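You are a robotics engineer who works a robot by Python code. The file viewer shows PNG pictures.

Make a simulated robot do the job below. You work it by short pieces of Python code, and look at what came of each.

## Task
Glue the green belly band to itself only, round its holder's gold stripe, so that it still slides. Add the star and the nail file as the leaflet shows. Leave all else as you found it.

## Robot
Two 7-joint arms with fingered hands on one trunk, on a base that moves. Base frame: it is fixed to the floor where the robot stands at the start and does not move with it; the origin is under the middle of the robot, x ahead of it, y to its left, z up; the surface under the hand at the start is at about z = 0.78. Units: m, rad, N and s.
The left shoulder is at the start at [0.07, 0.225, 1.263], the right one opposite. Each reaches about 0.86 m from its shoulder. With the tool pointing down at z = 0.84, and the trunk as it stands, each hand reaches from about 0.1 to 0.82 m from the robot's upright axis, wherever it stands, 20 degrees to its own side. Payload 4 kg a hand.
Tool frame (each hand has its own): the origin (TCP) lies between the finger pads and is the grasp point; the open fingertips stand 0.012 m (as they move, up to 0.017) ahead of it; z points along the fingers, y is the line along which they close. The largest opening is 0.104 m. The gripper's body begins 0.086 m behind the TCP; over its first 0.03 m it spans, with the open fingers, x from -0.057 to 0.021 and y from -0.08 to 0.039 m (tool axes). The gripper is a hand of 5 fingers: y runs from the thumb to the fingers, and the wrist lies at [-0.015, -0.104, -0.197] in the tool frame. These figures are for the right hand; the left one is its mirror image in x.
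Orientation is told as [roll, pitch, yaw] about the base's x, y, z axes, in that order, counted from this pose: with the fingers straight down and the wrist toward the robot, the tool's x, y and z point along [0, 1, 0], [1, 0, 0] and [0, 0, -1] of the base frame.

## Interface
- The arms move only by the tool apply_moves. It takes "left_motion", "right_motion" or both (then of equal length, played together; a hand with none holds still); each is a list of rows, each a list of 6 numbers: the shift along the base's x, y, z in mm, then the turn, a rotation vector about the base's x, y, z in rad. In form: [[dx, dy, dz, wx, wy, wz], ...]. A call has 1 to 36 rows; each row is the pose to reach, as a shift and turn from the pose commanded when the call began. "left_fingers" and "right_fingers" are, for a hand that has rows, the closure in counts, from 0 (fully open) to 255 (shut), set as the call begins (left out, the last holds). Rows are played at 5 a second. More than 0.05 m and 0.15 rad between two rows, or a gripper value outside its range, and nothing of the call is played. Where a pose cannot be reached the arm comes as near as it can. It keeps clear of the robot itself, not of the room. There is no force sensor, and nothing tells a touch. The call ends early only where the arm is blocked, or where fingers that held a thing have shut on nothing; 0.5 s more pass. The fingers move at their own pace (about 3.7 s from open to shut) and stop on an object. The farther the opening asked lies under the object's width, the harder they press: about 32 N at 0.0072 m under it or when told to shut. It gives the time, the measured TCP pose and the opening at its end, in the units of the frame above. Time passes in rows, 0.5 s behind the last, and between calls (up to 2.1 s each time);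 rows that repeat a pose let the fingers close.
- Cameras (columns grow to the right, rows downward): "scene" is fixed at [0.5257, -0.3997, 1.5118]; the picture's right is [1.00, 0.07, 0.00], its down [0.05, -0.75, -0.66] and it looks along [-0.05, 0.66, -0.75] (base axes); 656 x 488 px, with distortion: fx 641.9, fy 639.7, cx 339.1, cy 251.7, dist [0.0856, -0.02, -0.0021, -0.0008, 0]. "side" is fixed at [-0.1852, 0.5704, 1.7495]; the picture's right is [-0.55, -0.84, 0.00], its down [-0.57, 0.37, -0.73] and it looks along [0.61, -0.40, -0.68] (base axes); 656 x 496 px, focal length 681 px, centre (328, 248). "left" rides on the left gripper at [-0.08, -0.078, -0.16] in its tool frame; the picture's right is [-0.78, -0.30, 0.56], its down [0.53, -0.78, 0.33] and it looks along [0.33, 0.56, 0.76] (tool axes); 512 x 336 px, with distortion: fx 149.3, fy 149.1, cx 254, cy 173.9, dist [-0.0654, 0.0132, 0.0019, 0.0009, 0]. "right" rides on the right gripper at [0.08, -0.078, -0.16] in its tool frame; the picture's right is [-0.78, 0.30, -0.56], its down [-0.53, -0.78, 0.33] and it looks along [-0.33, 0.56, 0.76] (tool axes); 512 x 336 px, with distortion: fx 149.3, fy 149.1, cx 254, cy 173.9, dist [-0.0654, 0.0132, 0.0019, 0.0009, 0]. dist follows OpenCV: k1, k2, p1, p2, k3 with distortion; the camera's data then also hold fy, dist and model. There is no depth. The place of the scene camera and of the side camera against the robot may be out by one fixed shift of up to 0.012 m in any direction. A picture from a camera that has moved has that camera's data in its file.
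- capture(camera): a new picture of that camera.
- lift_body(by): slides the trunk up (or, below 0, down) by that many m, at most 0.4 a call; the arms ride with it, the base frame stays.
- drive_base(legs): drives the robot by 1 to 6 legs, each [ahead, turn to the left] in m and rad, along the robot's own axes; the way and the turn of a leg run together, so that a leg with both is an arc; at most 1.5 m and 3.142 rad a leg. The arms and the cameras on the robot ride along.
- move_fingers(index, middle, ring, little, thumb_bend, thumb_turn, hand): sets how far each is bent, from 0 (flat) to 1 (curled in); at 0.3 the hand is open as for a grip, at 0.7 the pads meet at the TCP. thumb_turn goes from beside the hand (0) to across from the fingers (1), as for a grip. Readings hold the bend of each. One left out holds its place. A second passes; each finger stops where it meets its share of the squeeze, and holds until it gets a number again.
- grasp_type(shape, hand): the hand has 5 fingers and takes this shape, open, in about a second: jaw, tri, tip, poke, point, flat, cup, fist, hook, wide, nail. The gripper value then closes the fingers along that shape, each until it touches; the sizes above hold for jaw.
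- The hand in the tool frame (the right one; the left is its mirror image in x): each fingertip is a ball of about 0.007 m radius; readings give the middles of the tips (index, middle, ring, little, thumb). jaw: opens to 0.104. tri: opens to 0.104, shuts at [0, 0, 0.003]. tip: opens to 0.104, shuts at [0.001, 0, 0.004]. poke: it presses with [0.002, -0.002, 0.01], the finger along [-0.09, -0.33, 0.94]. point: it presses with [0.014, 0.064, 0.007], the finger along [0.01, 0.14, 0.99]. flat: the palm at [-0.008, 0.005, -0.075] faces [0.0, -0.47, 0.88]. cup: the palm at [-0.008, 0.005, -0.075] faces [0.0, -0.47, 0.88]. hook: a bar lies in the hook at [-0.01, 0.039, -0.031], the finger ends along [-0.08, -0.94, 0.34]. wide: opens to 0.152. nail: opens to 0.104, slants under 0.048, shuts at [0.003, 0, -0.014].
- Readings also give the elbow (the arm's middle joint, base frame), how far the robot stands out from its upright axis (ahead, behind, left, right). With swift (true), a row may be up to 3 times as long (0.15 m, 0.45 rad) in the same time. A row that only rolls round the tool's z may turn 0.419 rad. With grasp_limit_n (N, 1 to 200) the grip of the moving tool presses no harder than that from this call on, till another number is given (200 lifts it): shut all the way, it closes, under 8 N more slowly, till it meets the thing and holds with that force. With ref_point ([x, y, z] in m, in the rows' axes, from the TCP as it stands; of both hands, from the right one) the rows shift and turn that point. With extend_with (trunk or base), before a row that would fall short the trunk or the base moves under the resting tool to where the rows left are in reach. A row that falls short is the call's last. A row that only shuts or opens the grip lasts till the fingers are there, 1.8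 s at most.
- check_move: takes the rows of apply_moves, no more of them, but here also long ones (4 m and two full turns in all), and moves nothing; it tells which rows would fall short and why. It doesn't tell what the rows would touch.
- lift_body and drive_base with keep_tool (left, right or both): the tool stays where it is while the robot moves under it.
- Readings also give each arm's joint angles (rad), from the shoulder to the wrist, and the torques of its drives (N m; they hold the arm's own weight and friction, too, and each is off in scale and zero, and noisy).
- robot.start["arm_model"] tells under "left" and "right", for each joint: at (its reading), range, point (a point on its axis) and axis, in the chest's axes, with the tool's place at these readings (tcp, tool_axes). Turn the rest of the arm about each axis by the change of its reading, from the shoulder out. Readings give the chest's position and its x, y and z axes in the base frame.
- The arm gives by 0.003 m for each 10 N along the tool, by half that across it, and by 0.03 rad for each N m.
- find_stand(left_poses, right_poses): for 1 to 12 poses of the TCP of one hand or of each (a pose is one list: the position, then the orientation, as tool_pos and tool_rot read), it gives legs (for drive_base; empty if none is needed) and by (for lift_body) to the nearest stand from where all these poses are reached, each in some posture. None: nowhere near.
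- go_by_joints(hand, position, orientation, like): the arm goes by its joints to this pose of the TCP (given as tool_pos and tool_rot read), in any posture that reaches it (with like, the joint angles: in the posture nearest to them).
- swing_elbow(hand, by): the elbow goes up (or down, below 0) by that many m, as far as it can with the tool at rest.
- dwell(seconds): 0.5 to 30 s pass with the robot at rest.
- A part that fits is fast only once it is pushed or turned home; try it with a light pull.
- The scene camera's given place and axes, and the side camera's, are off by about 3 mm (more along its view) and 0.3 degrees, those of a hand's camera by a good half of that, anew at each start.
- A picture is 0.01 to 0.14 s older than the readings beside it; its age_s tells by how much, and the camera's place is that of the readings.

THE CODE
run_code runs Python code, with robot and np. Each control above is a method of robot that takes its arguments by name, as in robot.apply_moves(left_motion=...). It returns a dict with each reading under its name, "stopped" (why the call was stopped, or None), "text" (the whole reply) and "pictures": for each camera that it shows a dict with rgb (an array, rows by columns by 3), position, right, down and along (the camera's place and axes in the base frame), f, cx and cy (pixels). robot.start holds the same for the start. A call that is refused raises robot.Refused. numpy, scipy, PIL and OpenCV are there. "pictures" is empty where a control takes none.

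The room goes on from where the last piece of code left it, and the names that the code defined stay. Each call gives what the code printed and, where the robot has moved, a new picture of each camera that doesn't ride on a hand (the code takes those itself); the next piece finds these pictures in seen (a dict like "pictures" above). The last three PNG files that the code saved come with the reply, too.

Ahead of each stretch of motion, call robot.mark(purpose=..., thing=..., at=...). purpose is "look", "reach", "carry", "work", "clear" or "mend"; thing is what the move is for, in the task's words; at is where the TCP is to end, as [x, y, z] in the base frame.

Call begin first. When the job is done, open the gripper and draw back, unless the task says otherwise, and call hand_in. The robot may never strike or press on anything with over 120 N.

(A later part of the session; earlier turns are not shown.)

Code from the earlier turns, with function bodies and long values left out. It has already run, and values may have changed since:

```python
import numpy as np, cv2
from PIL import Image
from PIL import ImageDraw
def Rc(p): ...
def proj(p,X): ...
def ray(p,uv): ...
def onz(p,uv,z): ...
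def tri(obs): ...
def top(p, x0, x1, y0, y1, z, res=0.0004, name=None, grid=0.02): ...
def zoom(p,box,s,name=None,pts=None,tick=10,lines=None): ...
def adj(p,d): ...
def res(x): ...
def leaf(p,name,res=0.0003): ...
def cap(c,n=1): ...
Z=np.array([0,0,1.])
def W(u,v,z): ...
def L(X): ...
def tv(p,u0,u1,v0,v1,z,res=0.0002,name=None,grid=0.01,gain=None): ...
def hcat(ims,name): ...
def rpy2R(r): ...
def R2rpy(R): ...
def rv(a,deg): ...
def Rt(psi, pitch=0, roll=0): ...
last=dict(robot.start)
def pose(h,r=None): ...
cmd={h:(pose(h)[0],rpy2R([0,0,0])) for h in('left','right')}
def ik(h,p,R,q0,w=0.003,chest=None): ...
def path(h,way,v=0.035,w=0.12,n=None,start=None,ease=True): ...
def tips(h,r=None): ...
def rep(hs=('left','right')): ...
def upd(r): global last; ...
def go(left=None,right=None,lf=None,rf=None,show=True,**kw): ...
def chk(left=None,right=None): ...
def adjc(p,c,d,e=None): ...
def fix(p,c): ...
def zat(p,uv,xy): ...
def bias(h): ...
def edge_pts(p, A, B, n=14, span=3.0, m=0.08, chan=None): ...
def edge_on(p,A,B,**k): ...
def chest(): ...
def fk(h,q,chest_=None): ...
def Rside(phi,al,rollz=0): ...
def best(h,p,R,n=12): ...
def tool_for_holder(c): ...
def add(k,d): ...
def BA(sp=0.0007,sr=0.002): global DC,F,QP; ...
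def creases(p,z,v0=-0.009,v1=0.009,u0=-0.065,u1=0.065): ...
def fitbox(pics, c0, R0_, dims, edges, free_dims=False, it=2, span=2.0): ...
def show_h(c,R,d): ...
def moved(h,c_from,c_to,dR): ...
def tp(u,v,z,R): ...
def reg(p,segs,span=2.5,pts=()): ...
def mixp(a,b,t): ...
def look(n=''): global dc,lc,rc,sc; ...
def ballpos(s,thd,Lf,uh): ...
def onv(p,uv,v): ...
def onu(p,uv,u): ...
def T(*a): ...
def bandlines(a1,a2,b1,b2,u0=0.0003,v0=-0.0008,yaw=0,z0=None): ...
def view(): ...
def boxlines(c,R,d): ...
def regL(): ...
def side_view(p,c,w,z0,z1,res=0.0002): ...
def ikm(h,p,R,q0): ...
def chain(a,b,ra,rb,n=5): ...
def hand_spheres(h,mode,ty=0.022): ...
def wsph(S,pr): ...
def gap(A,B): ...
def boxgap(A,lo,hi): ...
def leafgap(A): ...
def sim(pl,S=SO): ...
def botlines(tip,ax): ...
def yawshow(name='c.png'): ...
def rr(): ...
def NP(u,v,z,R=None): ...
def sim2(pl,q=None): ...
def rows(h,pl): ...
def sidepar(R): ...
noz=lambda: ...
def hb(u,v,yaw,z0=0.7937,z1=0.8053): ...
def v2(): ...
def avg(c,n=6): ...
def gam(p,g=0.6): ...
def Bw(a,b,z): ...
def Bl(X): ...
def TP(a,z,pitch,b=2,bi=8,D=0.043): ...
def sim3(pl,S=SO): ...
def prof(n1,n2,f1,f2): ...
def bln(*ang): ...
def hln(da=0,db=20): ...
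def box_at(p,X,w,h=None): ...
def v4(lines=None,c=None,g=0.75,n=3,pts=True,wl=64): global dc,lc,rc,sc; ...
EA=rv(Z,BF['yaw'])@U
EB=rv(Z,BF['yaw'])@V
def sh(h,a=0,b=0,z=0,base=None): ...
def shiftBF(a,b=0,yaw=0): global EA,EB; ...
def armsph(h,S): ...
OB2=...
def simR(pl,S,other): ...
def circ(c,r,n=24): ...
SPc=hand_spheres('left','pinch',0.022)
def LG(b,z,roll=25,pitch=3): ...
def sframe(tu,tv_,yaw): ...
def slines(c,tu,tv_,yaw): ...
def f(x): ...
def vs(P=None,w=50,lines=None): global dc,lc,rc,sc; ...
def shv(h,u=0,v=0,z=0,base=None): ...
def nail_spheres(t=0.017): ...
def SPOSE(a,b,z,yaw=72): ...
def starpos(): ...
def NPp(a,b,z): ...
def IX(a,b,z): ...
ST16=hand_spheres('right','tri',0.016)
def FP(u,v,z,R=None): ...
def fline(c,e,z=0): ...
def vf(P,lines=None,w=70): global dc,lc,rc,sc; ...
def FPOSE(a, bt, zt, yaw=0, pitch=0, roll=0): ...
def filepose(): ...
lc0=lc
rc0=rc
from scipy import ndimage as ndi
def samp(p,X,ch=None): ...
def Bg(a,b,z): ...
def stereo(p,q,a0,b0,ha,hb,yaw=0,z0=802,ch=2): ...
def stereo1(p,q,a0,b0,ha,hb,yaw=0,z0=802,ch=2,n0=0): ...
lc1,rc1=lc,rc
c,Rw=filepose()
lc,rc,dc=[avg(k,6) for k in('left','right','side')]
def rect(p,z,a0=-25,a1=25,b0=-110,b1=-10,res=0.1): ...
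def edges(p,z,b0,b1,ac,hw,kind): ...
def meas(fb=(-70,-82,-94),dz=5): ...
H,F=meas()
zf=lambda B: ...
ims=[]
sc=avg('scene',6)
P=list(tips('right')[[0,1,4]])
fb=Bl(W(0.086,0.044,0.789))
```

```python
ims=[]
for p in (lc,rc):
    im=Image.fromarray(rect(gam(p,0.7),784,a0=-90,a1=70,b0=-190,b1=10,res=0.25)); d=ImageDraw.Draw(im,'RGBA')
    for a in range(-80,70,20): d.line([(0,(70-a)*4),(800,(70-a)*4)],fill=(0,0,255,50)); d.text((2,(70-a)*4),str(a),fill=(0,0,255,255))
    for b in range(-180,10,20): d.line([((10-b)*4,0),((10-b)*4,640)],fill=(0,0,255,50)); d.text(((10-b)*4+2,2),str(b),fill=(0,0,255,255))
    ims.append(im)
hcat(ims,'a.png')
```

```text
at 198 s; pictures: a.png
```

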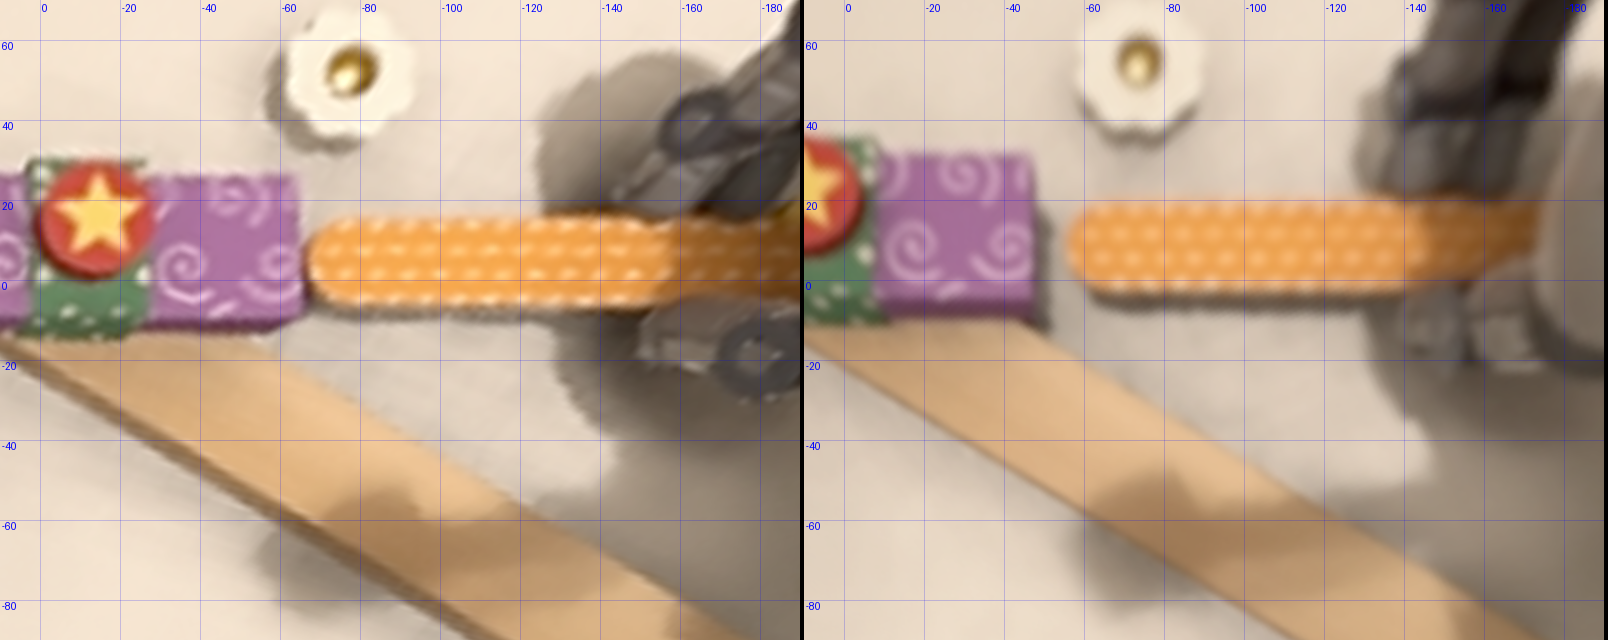

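```python
tipc=Bw(-0.6,-55.5,801)+(cmd['right'][0]-pose('right')[0])
tgt=moved('right',tipc,tipc+(4*EB+4.0*Z)/1000,rv(EA,1.5))
print(Bl(tgt[0])-Bl(cmd['right'][0]))
r=go(right=path('right',[tgt],v=0.004))
def show2(H,F,bm=-52):
    zf=lambda B: np.where(B>bm,H[0][0],F[0][0]); ims=[]
    for p in (lc,rc):
        im=Image.fromarray(rect(gam(p,0.7),zf,res=0.125)); d=ImageDraw.Draw(im,'RGBA')
        for a in(-16,-10,0,10,16): d.line([(0,(25-a)*8),(800,(25-a)*8)],fill=(0,255,255,120))
        for b in range(-100,-10,10): d.line([((-10-b)*8,0),((-10-b)*8,400)],fill=(0,0,255,50)); d.text(((-10-b)*8+2,2),str(b),fill=(0,0,255,255))
        ims.append(im)
    hcat(ims,'a.png')
def meas(fb=(-68,-80,-92),dz=4.5):
    H=[stereo(lc,rc,0,b,13,8,0,808,1)[0] for b in(-39,-25,25,45)]; print('holder',np.array(H).tolist())
    Hs=[stereo1(lc,rc,a,-32,6,14,0,H[0][0],1,H[0][1]) for a in(-7.5,7.5)]; print('holder sides',Hs)
    F=[stereo1(lc,rc,-1,b,6,6,0,H[0][0]-dz,2,H[0][1]) for b in fb]; print('file',F)
    for p,n in((lc,'L'),(rc,'R')):
        print(n,'holder',[edges(p,H[i][0],b-6,b+6,0,16,'h') for i,b in enumerate((-41,-25,25,45))],'file near edge+10',[round(edges(p,F[i][0],b-5,b+5,-0.5,10,'f')[0]+10,2) for i,b in enumerate(fb)])
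    return H,F
lc,rc=[avg(k,6) for k in('left','right')]
H,F=meas(); show2(H,F,-50)
```

```text
[-0.      3.8721  1.7721]
t 199.5 stopped None chest [0.0004, -0.0006, 1.2621]
right uvz [ 74.4 -35.4 810.4] err mm [-1.1 -0.3 -0.2] rot err [-0.004  0.003 -0.003] w 0.0159 tri [0.65, 0.64, 1.0, 1.0, 0.63, 1.0]
  q [0.668, 0.63, -1.138, 1.648, 0.593, -0.834, 0.483] tau [9.87, 1.62, 7.09, 3.24, -0.08, 0.81, -0.08] elbow [0.3753, -0.2854, 1.0519]
  tips [[0.0083, 0.0138, 0.0038], [-0.0086, 0.0138, 0.0048], [-0.0249, -0.0041, -0.0659], [-0.0368, -0.0043, -0.0711], [-0.0001, -0.0155, 0.0036]]
holder [[808.74, -0.27], [808.69, -0.23], [808.14, -0.44], [807.82, -0.57]]
holder sides [(808.9, -0.38, 0.897), (808.67, -0.21, 0.949)]
file [(806.82, -0.42, 0.936), (806.87, -0.32, 0.944), (807.2, -0.18, 0.951)]
L holder [(-17.1, 14.35, -1.37), (-16.85, 17.05, 0.1), (-18.3, 13.4, -2.45), (-17.2, 14.45, -1.37)] file near edge+10 [-3.1, -3.1, -3.1]
R holder [(-16.95, 13.4, -1.77), (-16.55, 13.4, -1.57), (-17.85, 13.5, -2.17), (-16.8, 14.8, -1.0)] file near edge+10 [-3.1, -3.1, -3.1]
at 199 s; pictures: scene, side, a.png
```

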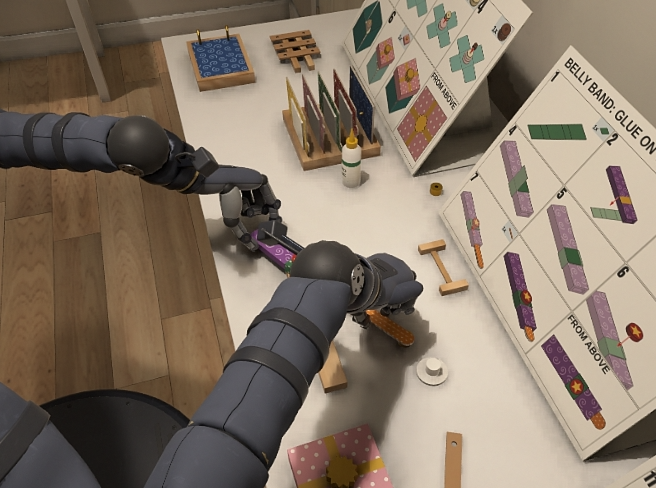

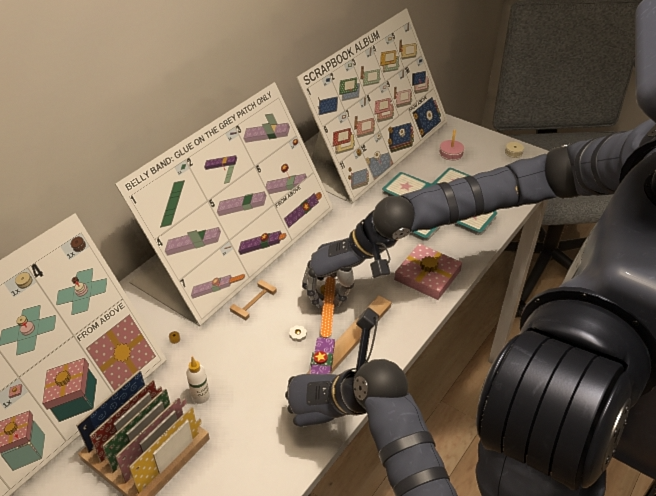

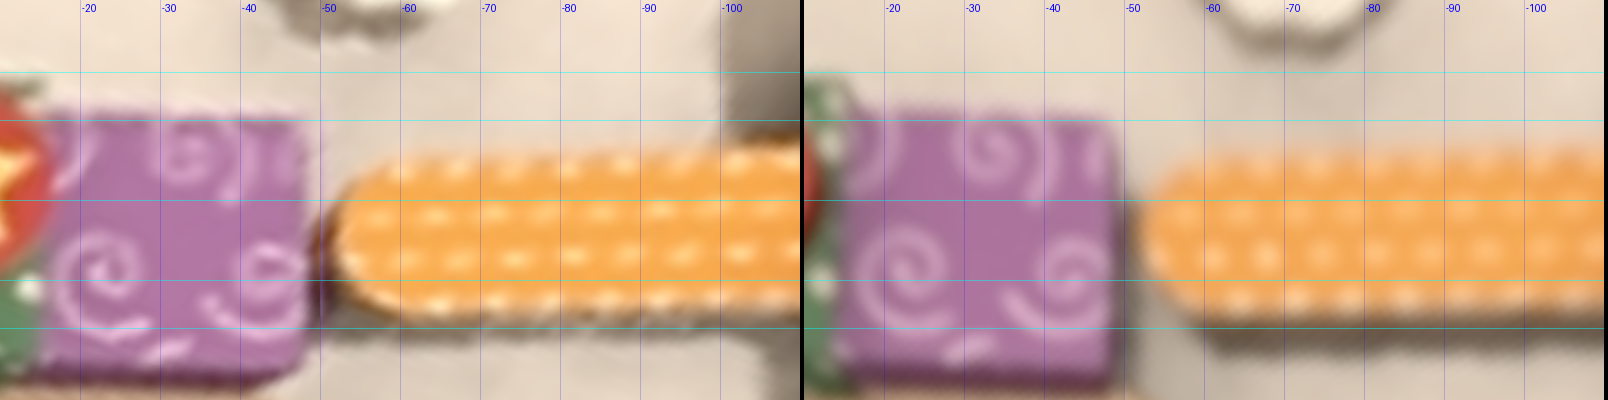

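```python
lc3,rc3=lc,rc
hcat([zoom(gam(p,0.55),(180,150,280,240),8,None,tick=10) for p in(rc0,rc)],'a.png')
hcat([zoom(gam(p,0.55),(220,115,420,250),4,None,tick=10) for p in(lc0,lc)],'b.png')
dc2=dc; dc=avg('side',6)
hcat([zoom(gam(p,0.55),(280,275,380,385),8,None,tick=10,lines=hln()) for p in(dc2,dc)],'c.png')
rep(['left'])
print(last['text'])
```

```text
t 199.5 stopped None chest [0.0004, -0.0006, 1.2621]
left uvz [-33.8 148.9 805.9] err mm [ 1.2  0.5 -0.2] rot err [-0.001 -0.003 -0.001] w 0.0287 tip [0.58, 1.0, 1.0, 1.0, 0.59, 1.0]
  q [-0.147, 0.22, -0.553, 2.018, -0.325, -1.19, 1.368] tau [4.38, -0.82, 0.34, 6.62, -0.44, 0.64, -0.12] elbow [-0.0672, 0.2823, 0.9382]
  tips [[-0.0004, 0.022, 0.0042], [0.0095, -0.0019, -0.0587], [0.0249, -0.0053, -0.0657], [0.0366, -0.0068, -0.07], [0.0007, -0.0206, 0.0028]]
clock: 199.5
left_tool_pos: [0.3688, 0.2323, 0.8059]
left_tool_rot: [-0.44, 0.047, 0.936]
left_width: 0.0287
left_shape: tip
left_bend: [0.58, 1.0, 1.0, 1.0, 0.59, 1.0]
left_fingertips: [[-0.0004, 0.022, 0.0042], [0.0095, -0.0019, -0.0587], [0.0249, -0.0053, -0.0657], [0.0366, -0.0068, -0.07], [0.0007, -0.0206, 0.0028]]
left_joint angles: [-0.147, 0.22, -0.553, 2.018, -0.325, -1.19, 1.368]
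left_joint torques: [4.38, -0.82, 0.34, 6.62, -0.44, 0.64, -0.12]
left_elbow: [-0.0672, 0.2823, 0.9382]
right_tool_pos: [0.5358, 0.0989, 0.8104]
right_tool_rot: [0.025, -0.024, 0.911]
right_width: 0.0159
right_shape: tri
right_bend: [0.65, 0.64, 1.0, 1.0, 0.63, 1.0]
right_fingertips: [[0.0083, 0.0138, 0.0038], [-0.0086, 0.0138, 0.0048], [-0.0249, -0.0041, -0.0659], [-0.0368, -0.0043, -0.0711], [-0.0001, -0.0155, 0.0036]]
right_joint angles: [0.668, 0.63, -1.138, 1.648, 0.593, -0.834, 0.483]
right_joint torques: [9.87, 1.62, 7.09, 3.24, -0.08, 0.81, -0.08]
right_elbow: [0.3753, -0.2854, 1.0519]
right joints allow a turn about the tool's z of: [2.269, -2.967]
trunk travel left (down, up): [-0.758, 0.182]
robot x, y, heading: [0.0022, 0.0007, 0.376]
stands out: [0.59, 0.27, 0.355, 0.483]
chest position: [0.0004, -0.0006, 1.2621]
chest axes: [[0.932, 0.3625, -0.0002], [-0.3625, 0.932, 0.0001], [0.0002, 0.0, 1.0]]
at 199 s; pictures: a.png, b.png, c.png
```

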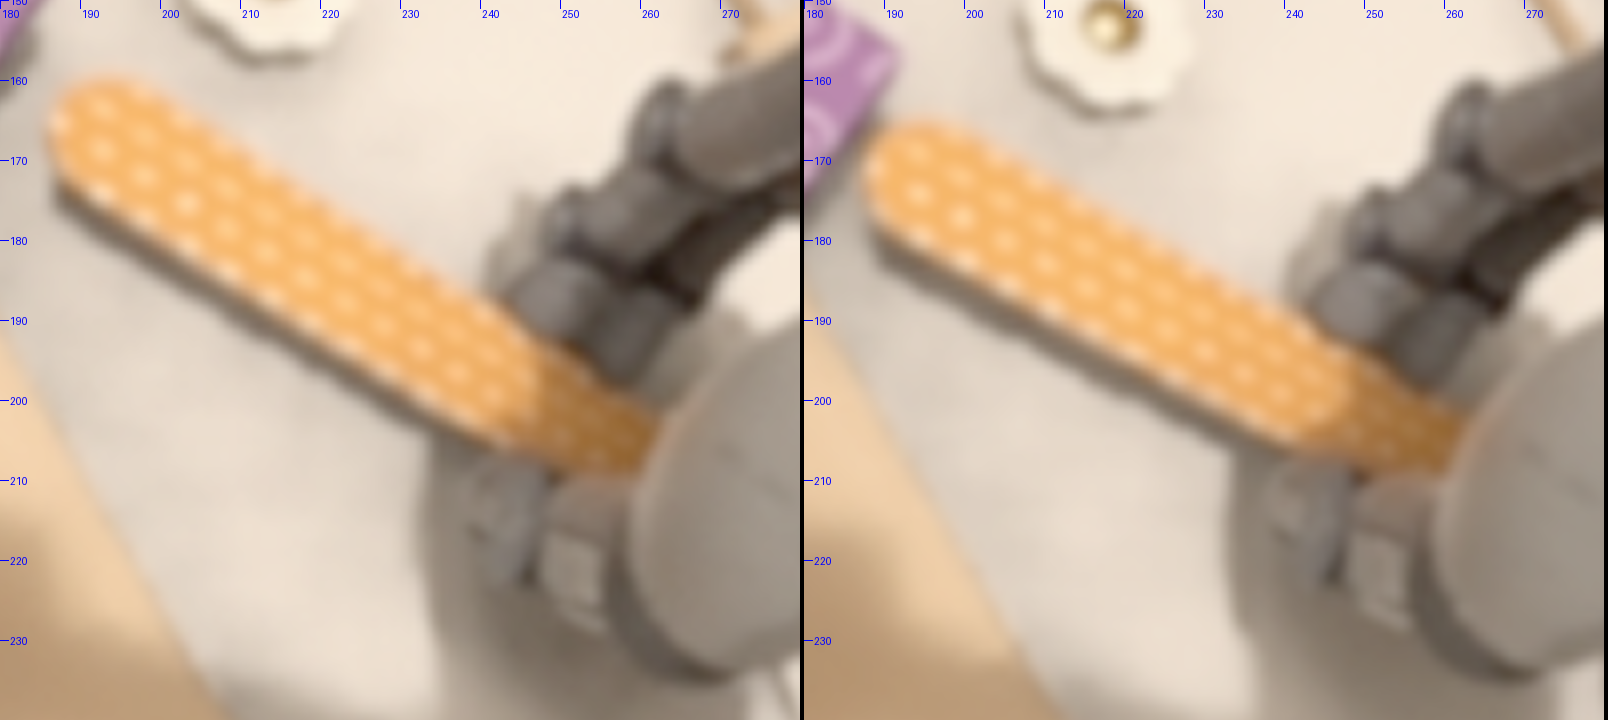

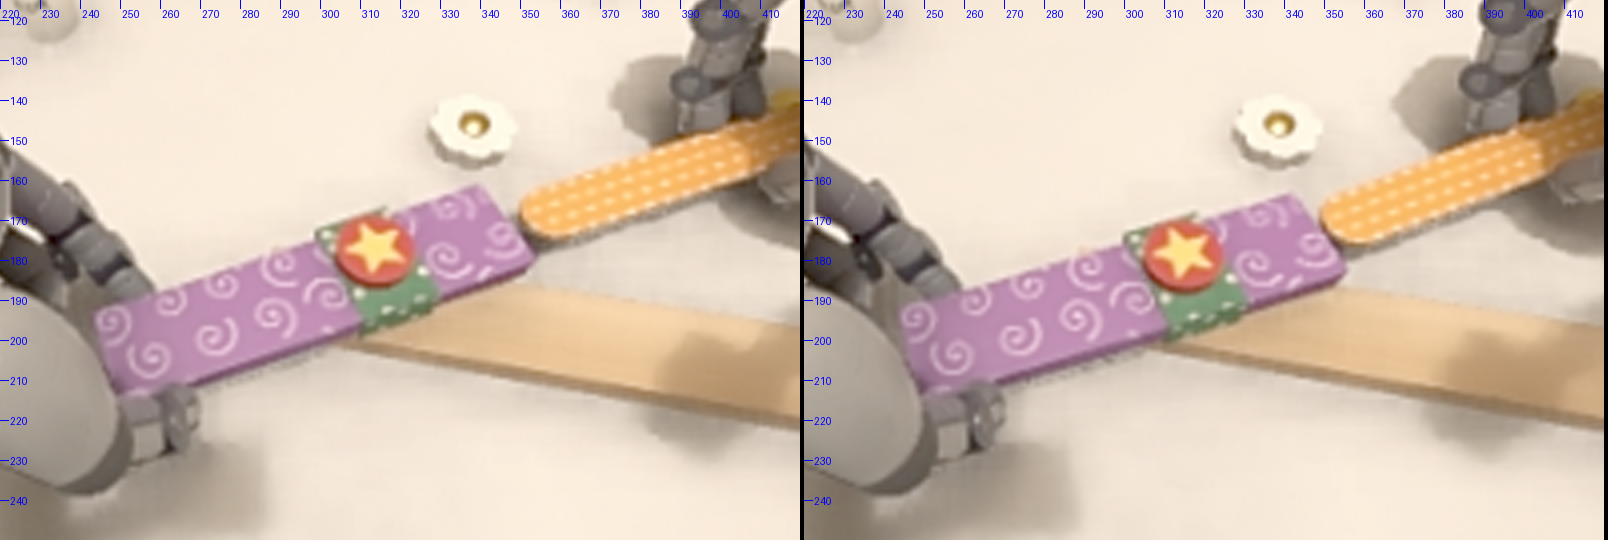

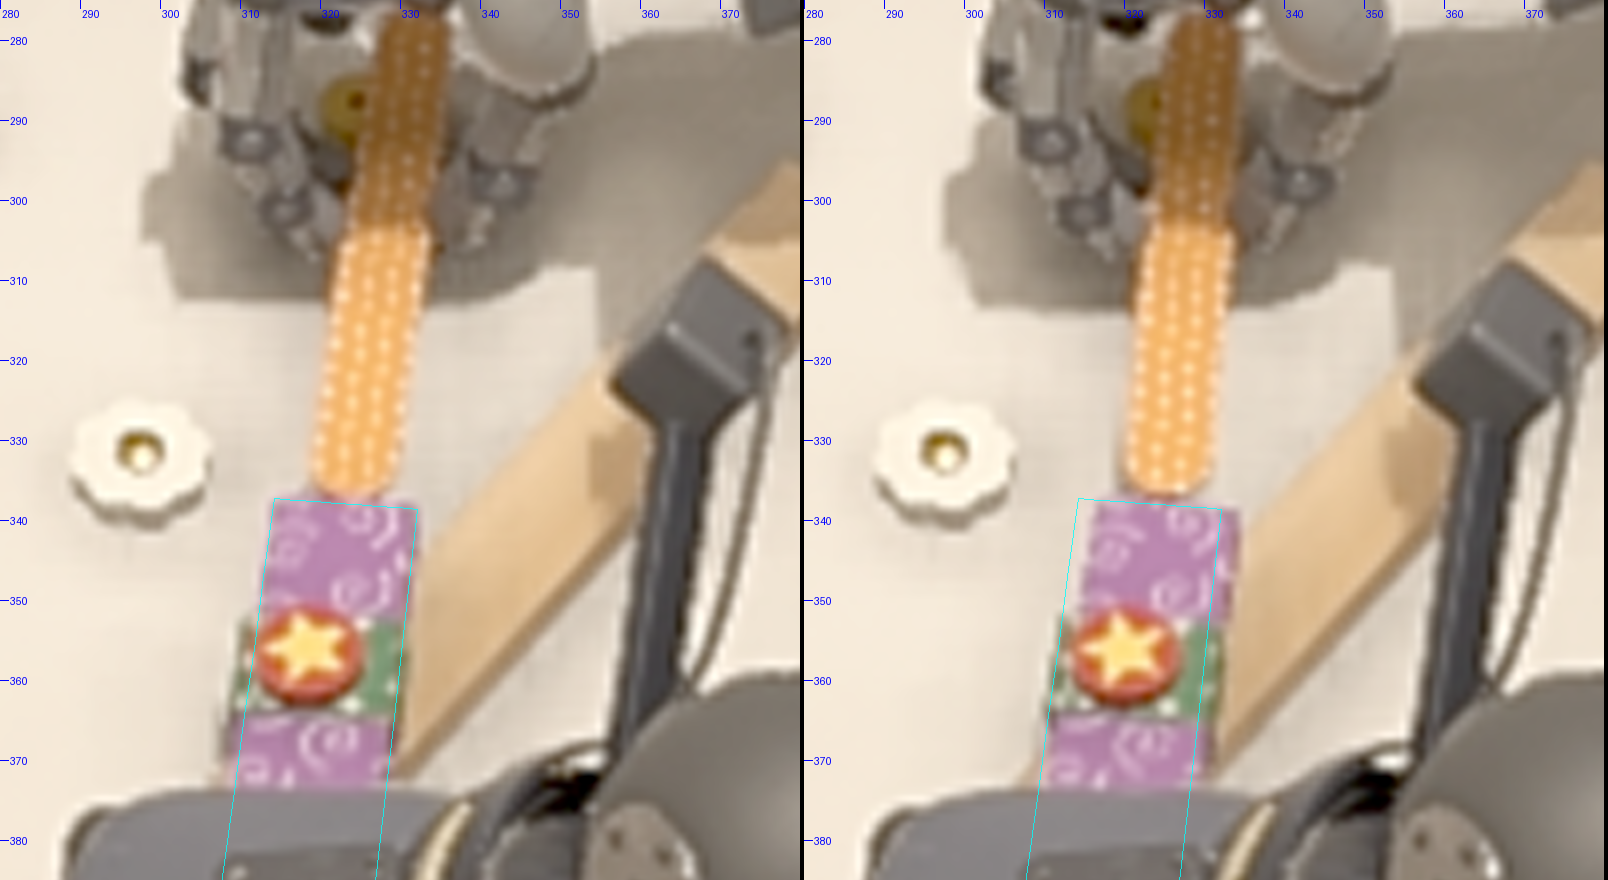

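```python
for i in range(4):
    r_=robot.capture(camera='left'); print({k:r_[k] for k in r_ if k in('clock','left_joint torques','right_joint torques','left_width','right_width')})
lc,rc=[avg(k,10) for k in('left','right')]
P=Bw(-5,-50,806)
hcat([zoom(gam(p,0.6),box_at(p,P,36),800/36,None,tick=2) for p in(lc,rc)],'a.png')
```

```text
{}
{}
{}
{}
at 199 s; pictures: a.png
```

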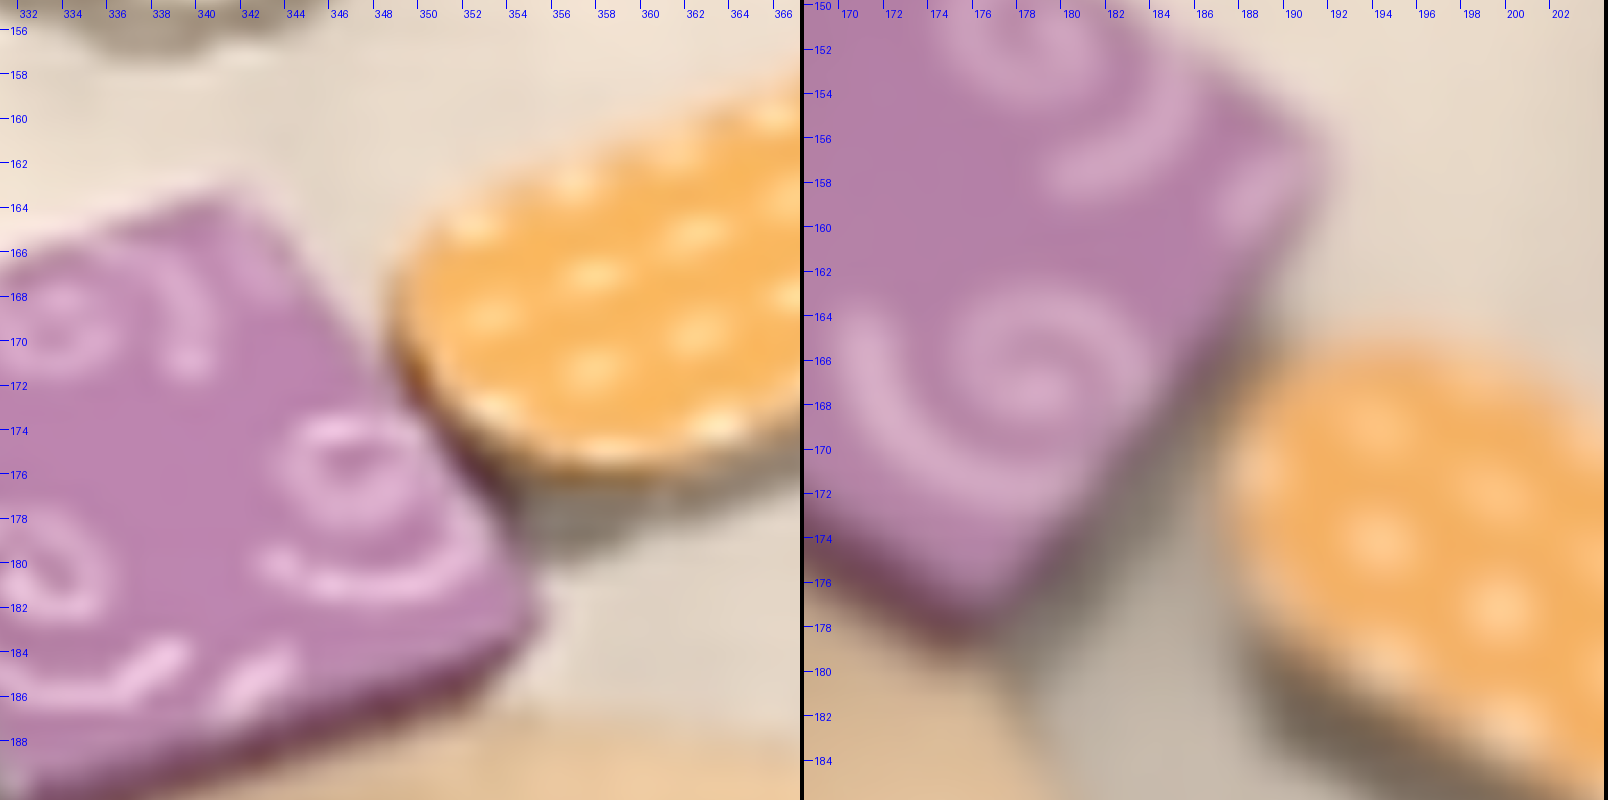

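```python
def cen(p,z,b0,b1,hw,ac=-3,rng=9):
    # near edge of a top face: strongest dark->bright step
    a=np.arange(ac-hw-rng,ac+hw+rng,0.05); A,B=np.meshgrid(a,np.arange(b0,b1,0.5),indexing='ij')
    X=Bg(A,B,z); R_,G_,B_=[samp(p,X,k).mean(1) for k in range(3)]
    Y=0.299*R_+0.587*G_+0.114*B_; g=np.gradient(ndi.gaussian_filter1d(Y,4))
    if hw>12:
        m=abs(a-(ac+hw))<rng-1; return round(float(a[m][np.argmax(g[m])]-15.7),2)
    m=abs(a-(ac-hw))<rng-1; return round(float(a[m][np.argmax(g[m])]+10),2)
def meas(fb=(-68,-80,-92),dz=4):
    H=[stereo(lc,rc,-2,b,11,8,0,808,1)[0] for b in(-39,-25,27,45)]; print('holder',np.array(H).tolist())
    F=[stereo1(lc,rc,-2,b,5,6,0,H[0][0]-dz,2,H[0][1]) for b in fb]; print('file',F)
    for p,n in((lc,'L'),(rc,'R')):
        print(n,'holder a',[cen(p,H[i][0],b-5,b+5,16) for i,b in enumerate((-41,-25,27,45))],'file a',[cen(p,F[i][0],b-5,b+5,10) for i,b in enumerate(fb)])
    return H,F
r=go(right=path('right',[sh('right',0,-1,-1.6)],n=2)); rep(['left'])
lc,rc=[avg(k,6) for k in('left','right')]
H,F=meas(); show2(H,F,-50)
```

```text
t 200.0 stopped None chest [0.0004, -0.0006, 1.2621]
right uvz [ 73.1 -35.3 808.1] err mm [-3.   0.7 -0.9] rot err [-0.004  0.003 -0.003] w 0.0159 tri [0.65, 0.64, 1.0, 1.0, 0.63, 1.0]
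  q [0.667, 0.632, -1.138, 1.646, 0.593, -0.831, 0.482] tau [9.9, 2.39, 7.21, 3.38, -0.04, 0.82, -0.08] elbow [0.3789, -0.2881, 1.0509]
  tips [[0.0083, 0.0138, 0.0038], [-0.0086, 0.0138, 0.0048], [-0.0249, -0.0041, -0.0659], [-0.0368, -0.0043, -0.0711], [-0.0001, -0.0155, 0.0036]]
t 200.0 stopped None chest [0.0004, -0.0006, 1.2621]
left uvz [-33.8 148.9 805.9] err mm [ 1.2  0.5 -0.2] rot err [-0.001 -0.003 -0.001] w 0.0287 tip [0.58, 1.0, 1.0, 1.0, 0.59, 1.0]
  q [-0.147, 0.22, -0.553, 2.018, -0.325, -1.19, 1.368] tau [4.32, -0.57, 0.29, 6.7, -0.42, 0.62, -0.08] elbow [-0.0672, 0.2823, 0.9382]
  tips [[-0.0004, 0.022, 0.0042], [0.0095, -0.0019, -0.0587], [0.0249, -0.0053, -0.0657], [0.0366, -0.0068, -0.07], [0.0007, -0.0206, 0.0028]]
holder [[807.68, 0.01], [807.61, 0.15], [807.46, -0.06], [807.22, -0.1]]
file [(804.07, -0.02, 0.904), (804.18, 0.12, 0.908), (804.37, 0.16, 0.942)]
L holder a [-4.6, -4.1, -9.6, -0.9] file a [-4.3, -3.9, -3.7]
R holder a [-4.85, -4.1, -2.1, -0.9] file a [-5.0, -4.75, -4.7]
at 200 s; pictures: scene, side, a.png
```

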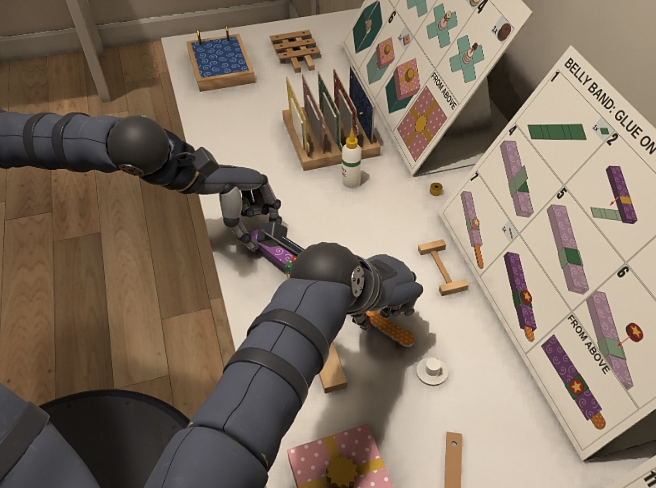

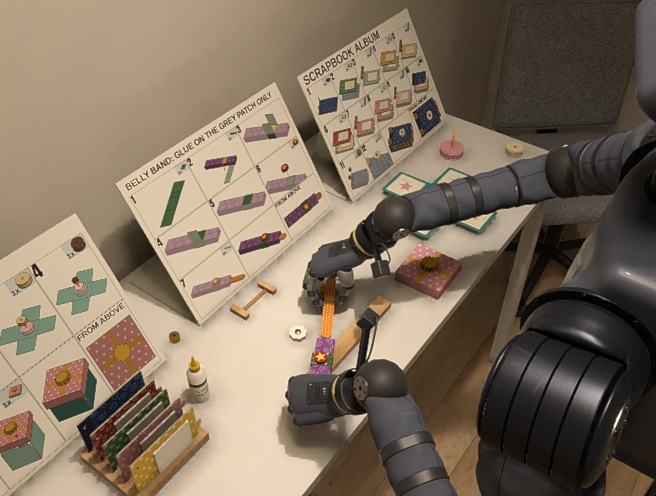

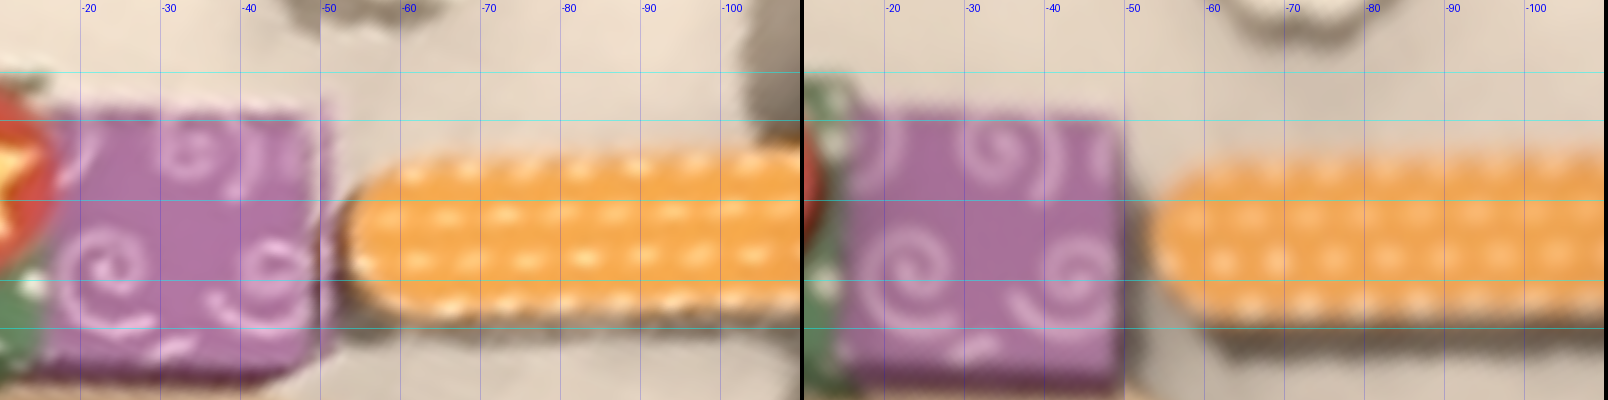

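```python
robot.mark(purpose='carry',thing='nail file',at=[float(x) for x in sh('right',0,68,0)[0]])
r=go(right=path('right',[sh('right',0,12,-0.2)],v=0.003)); rep(['left'])
lc,rc=[avg(k,6) for k in('left','right')]
H,F=meas(); show2(H,F,-50)
P=Bw(-3,-50,806)
hcat([zoom(gam(p,0.6),box_at(p,P,60),800/60,None,tick=10) for p in(lc,rc)],'b.png')
```

```text
t 201.7 stopped None chest [0.0004, -0.0006, 1.2621]
right uvz [ 66.9 -24.5 806.7] err mm [-2.9  1.2 -2.1] rot err [-0.004  0.003 -0.003] w 0.016 tri [0.65, 0.65, 1.0, 1.0, 0.63, 1.0]
  q [0.654, 0.613, -1.138, 1.66, 0.56, -0.848, 0.506] tau [9.98, 1.93, 7.19, 3.6, -0.1, 0.7, -0.07] elbow [0.377, -0.2844, 1.0455]
  tips [[0.0083, 0.0138, 0.0038], [-0.0086, 0.0138, 0.0048], [-0.0249, -0.0041, -0.0659], [-0.0368, -0.0043, -0.0711], [-0.0001, -0.0155, 0.0036]]
t 201.7 stopped None chest [0.0004, -0.0006, 1.2621]
left uvz [-33.8 148.9 805.9] err mm [ 1.2  0.5 -0.2] rot err [-0.001 -0.003 -0.001] w 0.0287 tip [0.58, 1.0, 1.0, 1.0, 0.59, 1.0]
  q [-0.147, 0.22, -0.553, 2.018, -0.325, -1.19, 1.368] tau [4.18, -0.56, 0.36, 6.76, -0.46, 0.63, -0.06] elbow [-0.0672, 0.2823, 0.9382]
  tips [[-0.0004, 0.022, 0.0042], [0.0095, -0.0019, -0.0587], [0.0249, -0.0053, -0.0657], [0.0366, -0.0068, -0.07], [0.0007, -0.0206, 0.0028]]
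holder [[809.36, 1.09], [809.17, 1.14], [808.48, 0.83], [808.34, 0.73]]
file [(805.01, 1.1, 0.915), (805.49, 1.21, 0.941), (805.8, 1.32, 0.917)]
L holder a [-5.4, -4.8, -10.0, -1.4] file a [-4.15, -3.9, -3.8]
R holder a [-6.8, -5.8, -3.45, -2.45] file a [-5.95, -5.8, -5.6]
at 202 s; pictures: scene, side, a.png, b.png
```

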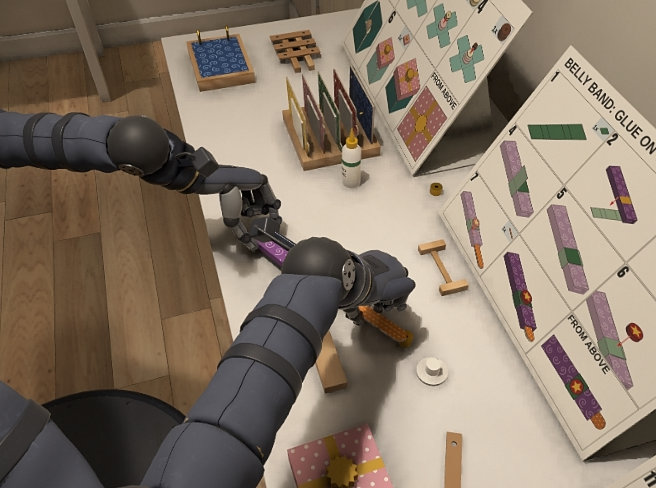

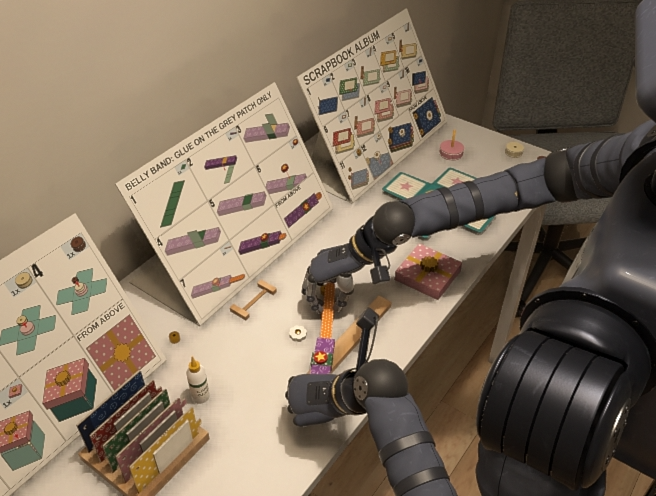

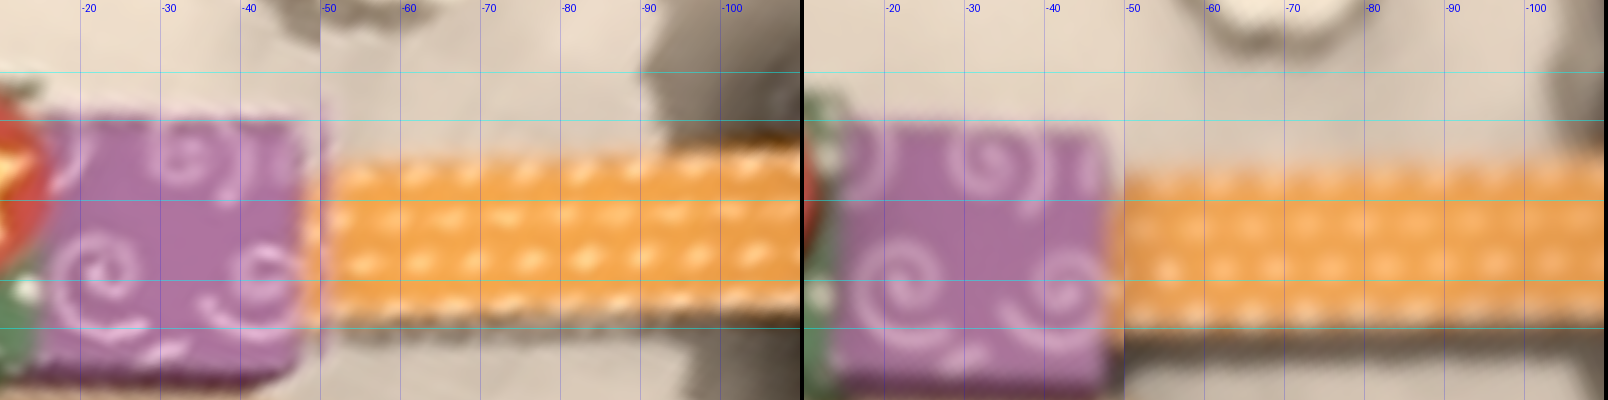

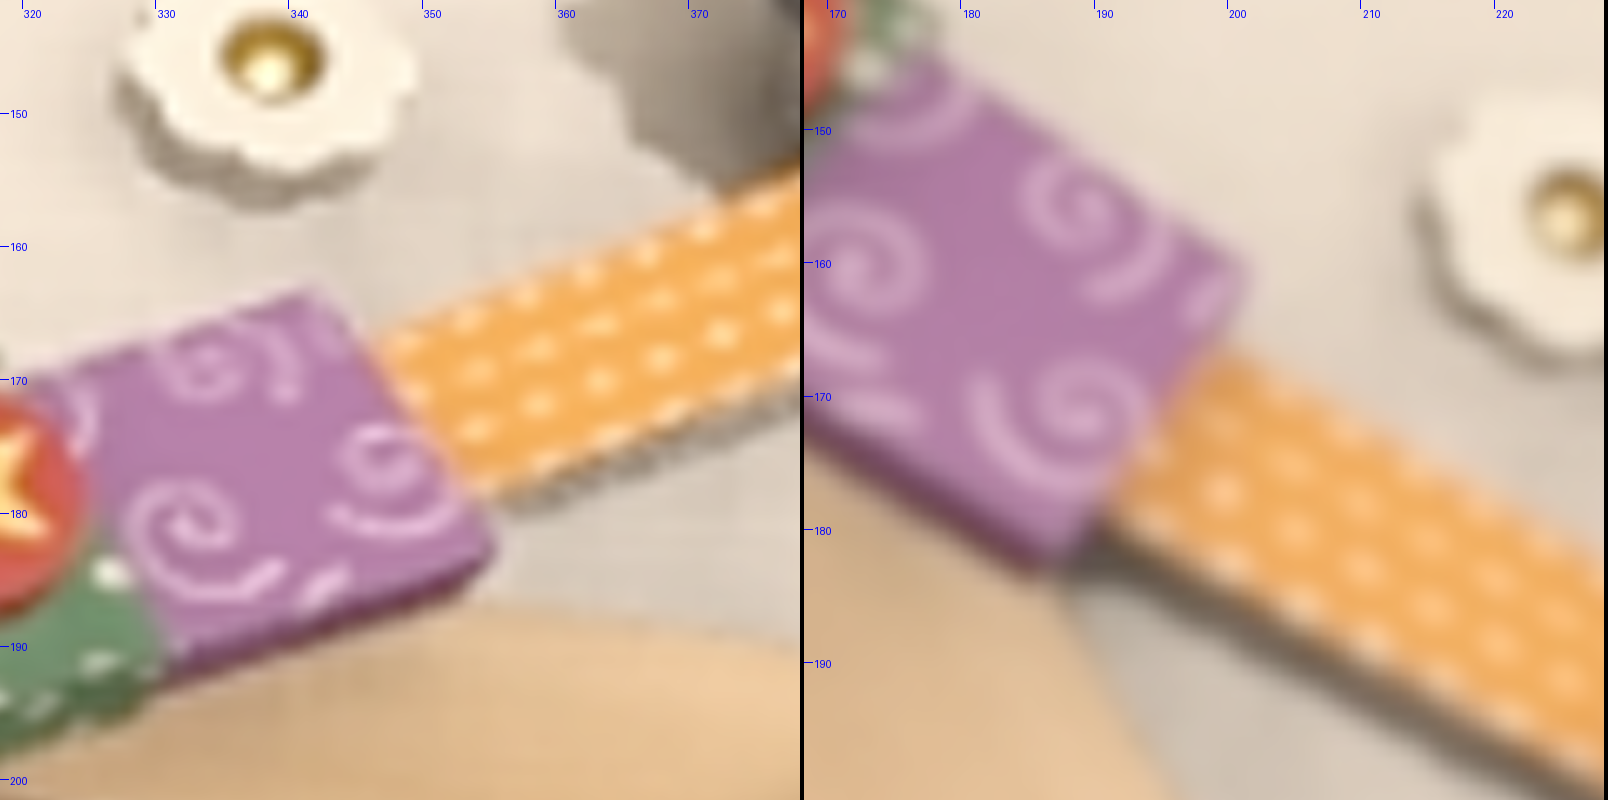

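```python
print(OB2)
print(Bl(cmd['right'][0]),Bl(pose('right')[0]),[Bl(p) for p in tips('right')[[0,1,4]]])
```

```text
{'table': ([-0.112, -1, 0.7], [0.5, 0.8, 0.7808]), 'holder': ([-0.018, 0.022, 0.7], [0.016, 0.164, 0.8055]), 'gift': ([-0.06, -0.28, 0.7], [0.05, -0.158, 0.835]), 'star': ([0.114, -0.135, 0.7], [0.134, -0.116, 0.801]), 'flower': ([0.07, 0.028, 0.7], [0.102, 0.06, 0.79]), 'bead': ([0.1, -0.082, 0.7], [0.12, -0.062, 0.792])}
[  -0.5246 -126.0865  808.7721] [  -2.431  -123.5618  806.7   ] [array([  11.415 , -115.1098,  803.4409]), array([  11.5217, -131.9792,  802.0191]), array([ -17.8399, -123.6381,  802.7277])]
at 202 s; pictures: none, as the robot has not moved
```

```python
off=cmd['right'][0]-pose('right')[0]
mouth=Bw(-5.4,-48,803)+off
HB=rv(Z,-2.3)@EB
p1=moved('right',mouth,mouth+0.012*HB,rv(Z,-3.0))
p2=(p1[0]+0.044*HB+0.0003*Z,p1[1])
LS=wsph(SPc,pose('left'))
for nm,S in(('held',ST16),('open',hand_spheres('right','tri',0.021))):
    A=wsph(S,(p2[0]-off,p2[1]))
    print(nm,Bl(p2[0]-off),'strip',boxgap(A,[-0.015,-0.115,0.7],[0.015,0.115,0.7927]),'flower',boxgap(A,*OB2['flower']),'left',gap(A,LS))
tp=np.array(last['right_fingertips'])[[0,1,4]]
print([Bl(p2[0]-off+p2[1]@t) for t in tp],[L(p2[0]-off+p2[1]@t)*1000 for t in tp])
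pl=path('right',[p1,p2],v=0.006); print(len(pl)); print(chk(right=pl))
```

```text
held [ -4.1423 -67.6588 807.    ] strip 5.3 flower 12.7 left (np.float64(12.3), 4, 4)
open [ -4.1423 -67.6588 807.    ] strip 3.2 flower 9.3 left (np.float64(12.3), 4, 4)
[array([ 10.1185, -59.8964, 803.8148]), array([  9.4048, -76.7508, 802.3901]), array([-19.5155, -66.9791, 802.9475])] [array([ 44.897 ,  36.5205, 803.8148]), array([ 52.9659,  21.7058, 802.3901]), array([ 23.1435,  15.1868, 802.9475])]
12
every row is in reach
right fingertips at the last pose, as now bent (base frame): [[0.485, 0.156, 0.804], [0.497, 0.145, 0.804], [0.498, 0.118, 0.873], [0.506, 0.109, 0.878], [0.471, 0.128, 0.804]]
{'stopped': None, 'text': 'every row is in reach\nright fingertips at the last pose, as now bent (base frame): [[0.485, 0.156, 0.804], [0.497, 0.145, 0.804], [0.498, 0.118, 0.873], [0.506, 0.109, 0.878], [0.471, 0.128, 0.804]]', 'every row is in reach': '', 'right fingertips at the last pose, as now bent (base frame)': [[0.485, 0.156, 0.804], [0.497, 0.145, 0.804], [0.498, 0.118, 0.873], [0.506, 0.109, 0.878], [0.471, 0.128, 0.804]], 'pictures': {}}
at 202 s; pictures: scene, side
```

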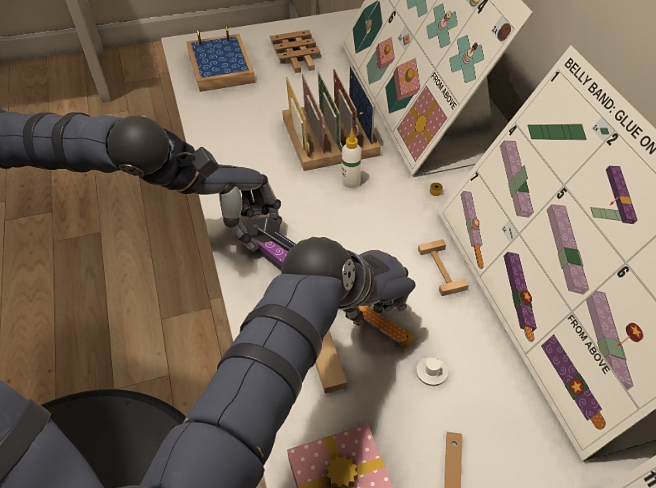

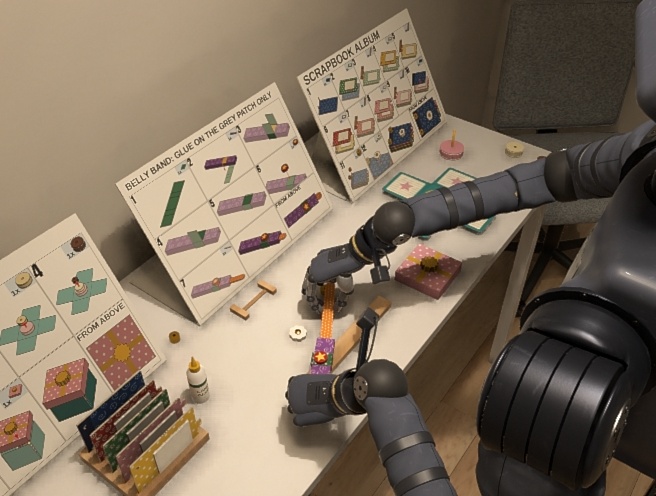

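```python
p2=(p1[0]+0.042*HB+0.0003*Z,p1[1])
robot.mark(purpose='work',thing='nail file',at=[float(x) for x in p2[0]])
r=go(right=path('right',[p1,p2],v=0.0055)); rep(['left'])
lc,rc,dc=[avg(k,6) for k in('left','right','side')]
P=Bw(-3,-50,806)
hcat([zoom(gam(p,0.6),box_at(p,P,160),800/160,None,tick=10,lines=hln()) for p in(lc,rc)],'b.png')
zoom(gam(dc,0.55),(280,285,380,385),8,'c.png',tick=10,lines=hln())
```

```text
t 204.5 stopped None chest [0.0003, -0.0004, 1.2621]
right uvz [ 39.1  20.4 807.9] err mm [-1.4  0.8 -1.2] rot err [-0.003  0.003  0.004] w 0.016 tri [0.65, 0.65, 1.0, 1.0, 0.63, 1.0]
  q [0.59, 0.52, -1.131, 1.731, 0.379, -0.974, 0.656] tau [9.12, 0.96, 6.47, 4.16, -0.26, 0.62, 0.02] elbow [0.3574, -0.2611, 1.0231]
  tips [[0.0085, 0.0139, 0.0044], [-0.0086, 0.0138, 0.0048], [-0.0249, -0.0041, -0.0659], [-0.0368, -0.0043, -0.0711], [0.0005, -0.0175, 0.0028]]
t 204.5 stopped None chest [0.0003, -0.0004, 1.2621]
left uvz [-33.8 149.  805.9] err mm [ 1.2  0.6 -0.2] rot err [-0.001 -0.003 -0.001] w 0.0294 tip [0.58, 1.0, 1.0, 1.0, 0.59, 1.0]
  q [-0.147, 0.22, -0.553, 2.018, -0.325, -1.19, 1.368] tau [4.55, -0.99, 0.39, 6.47, -0.5, 0.6, -0.05] elbow [-0.0672, 0.2823, 0.9382]
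  tips [[-0.0001, 0.0211, 0.0034], [0.0095, -0.0019, -0.0587], [0.0249, -0.0053, -0.0657], [0.0366, -0.0068, -0.07], [0.0007, -0.0206, 0.0028]]
at 205 s; pictures: scene, side, b.png, c.png
```

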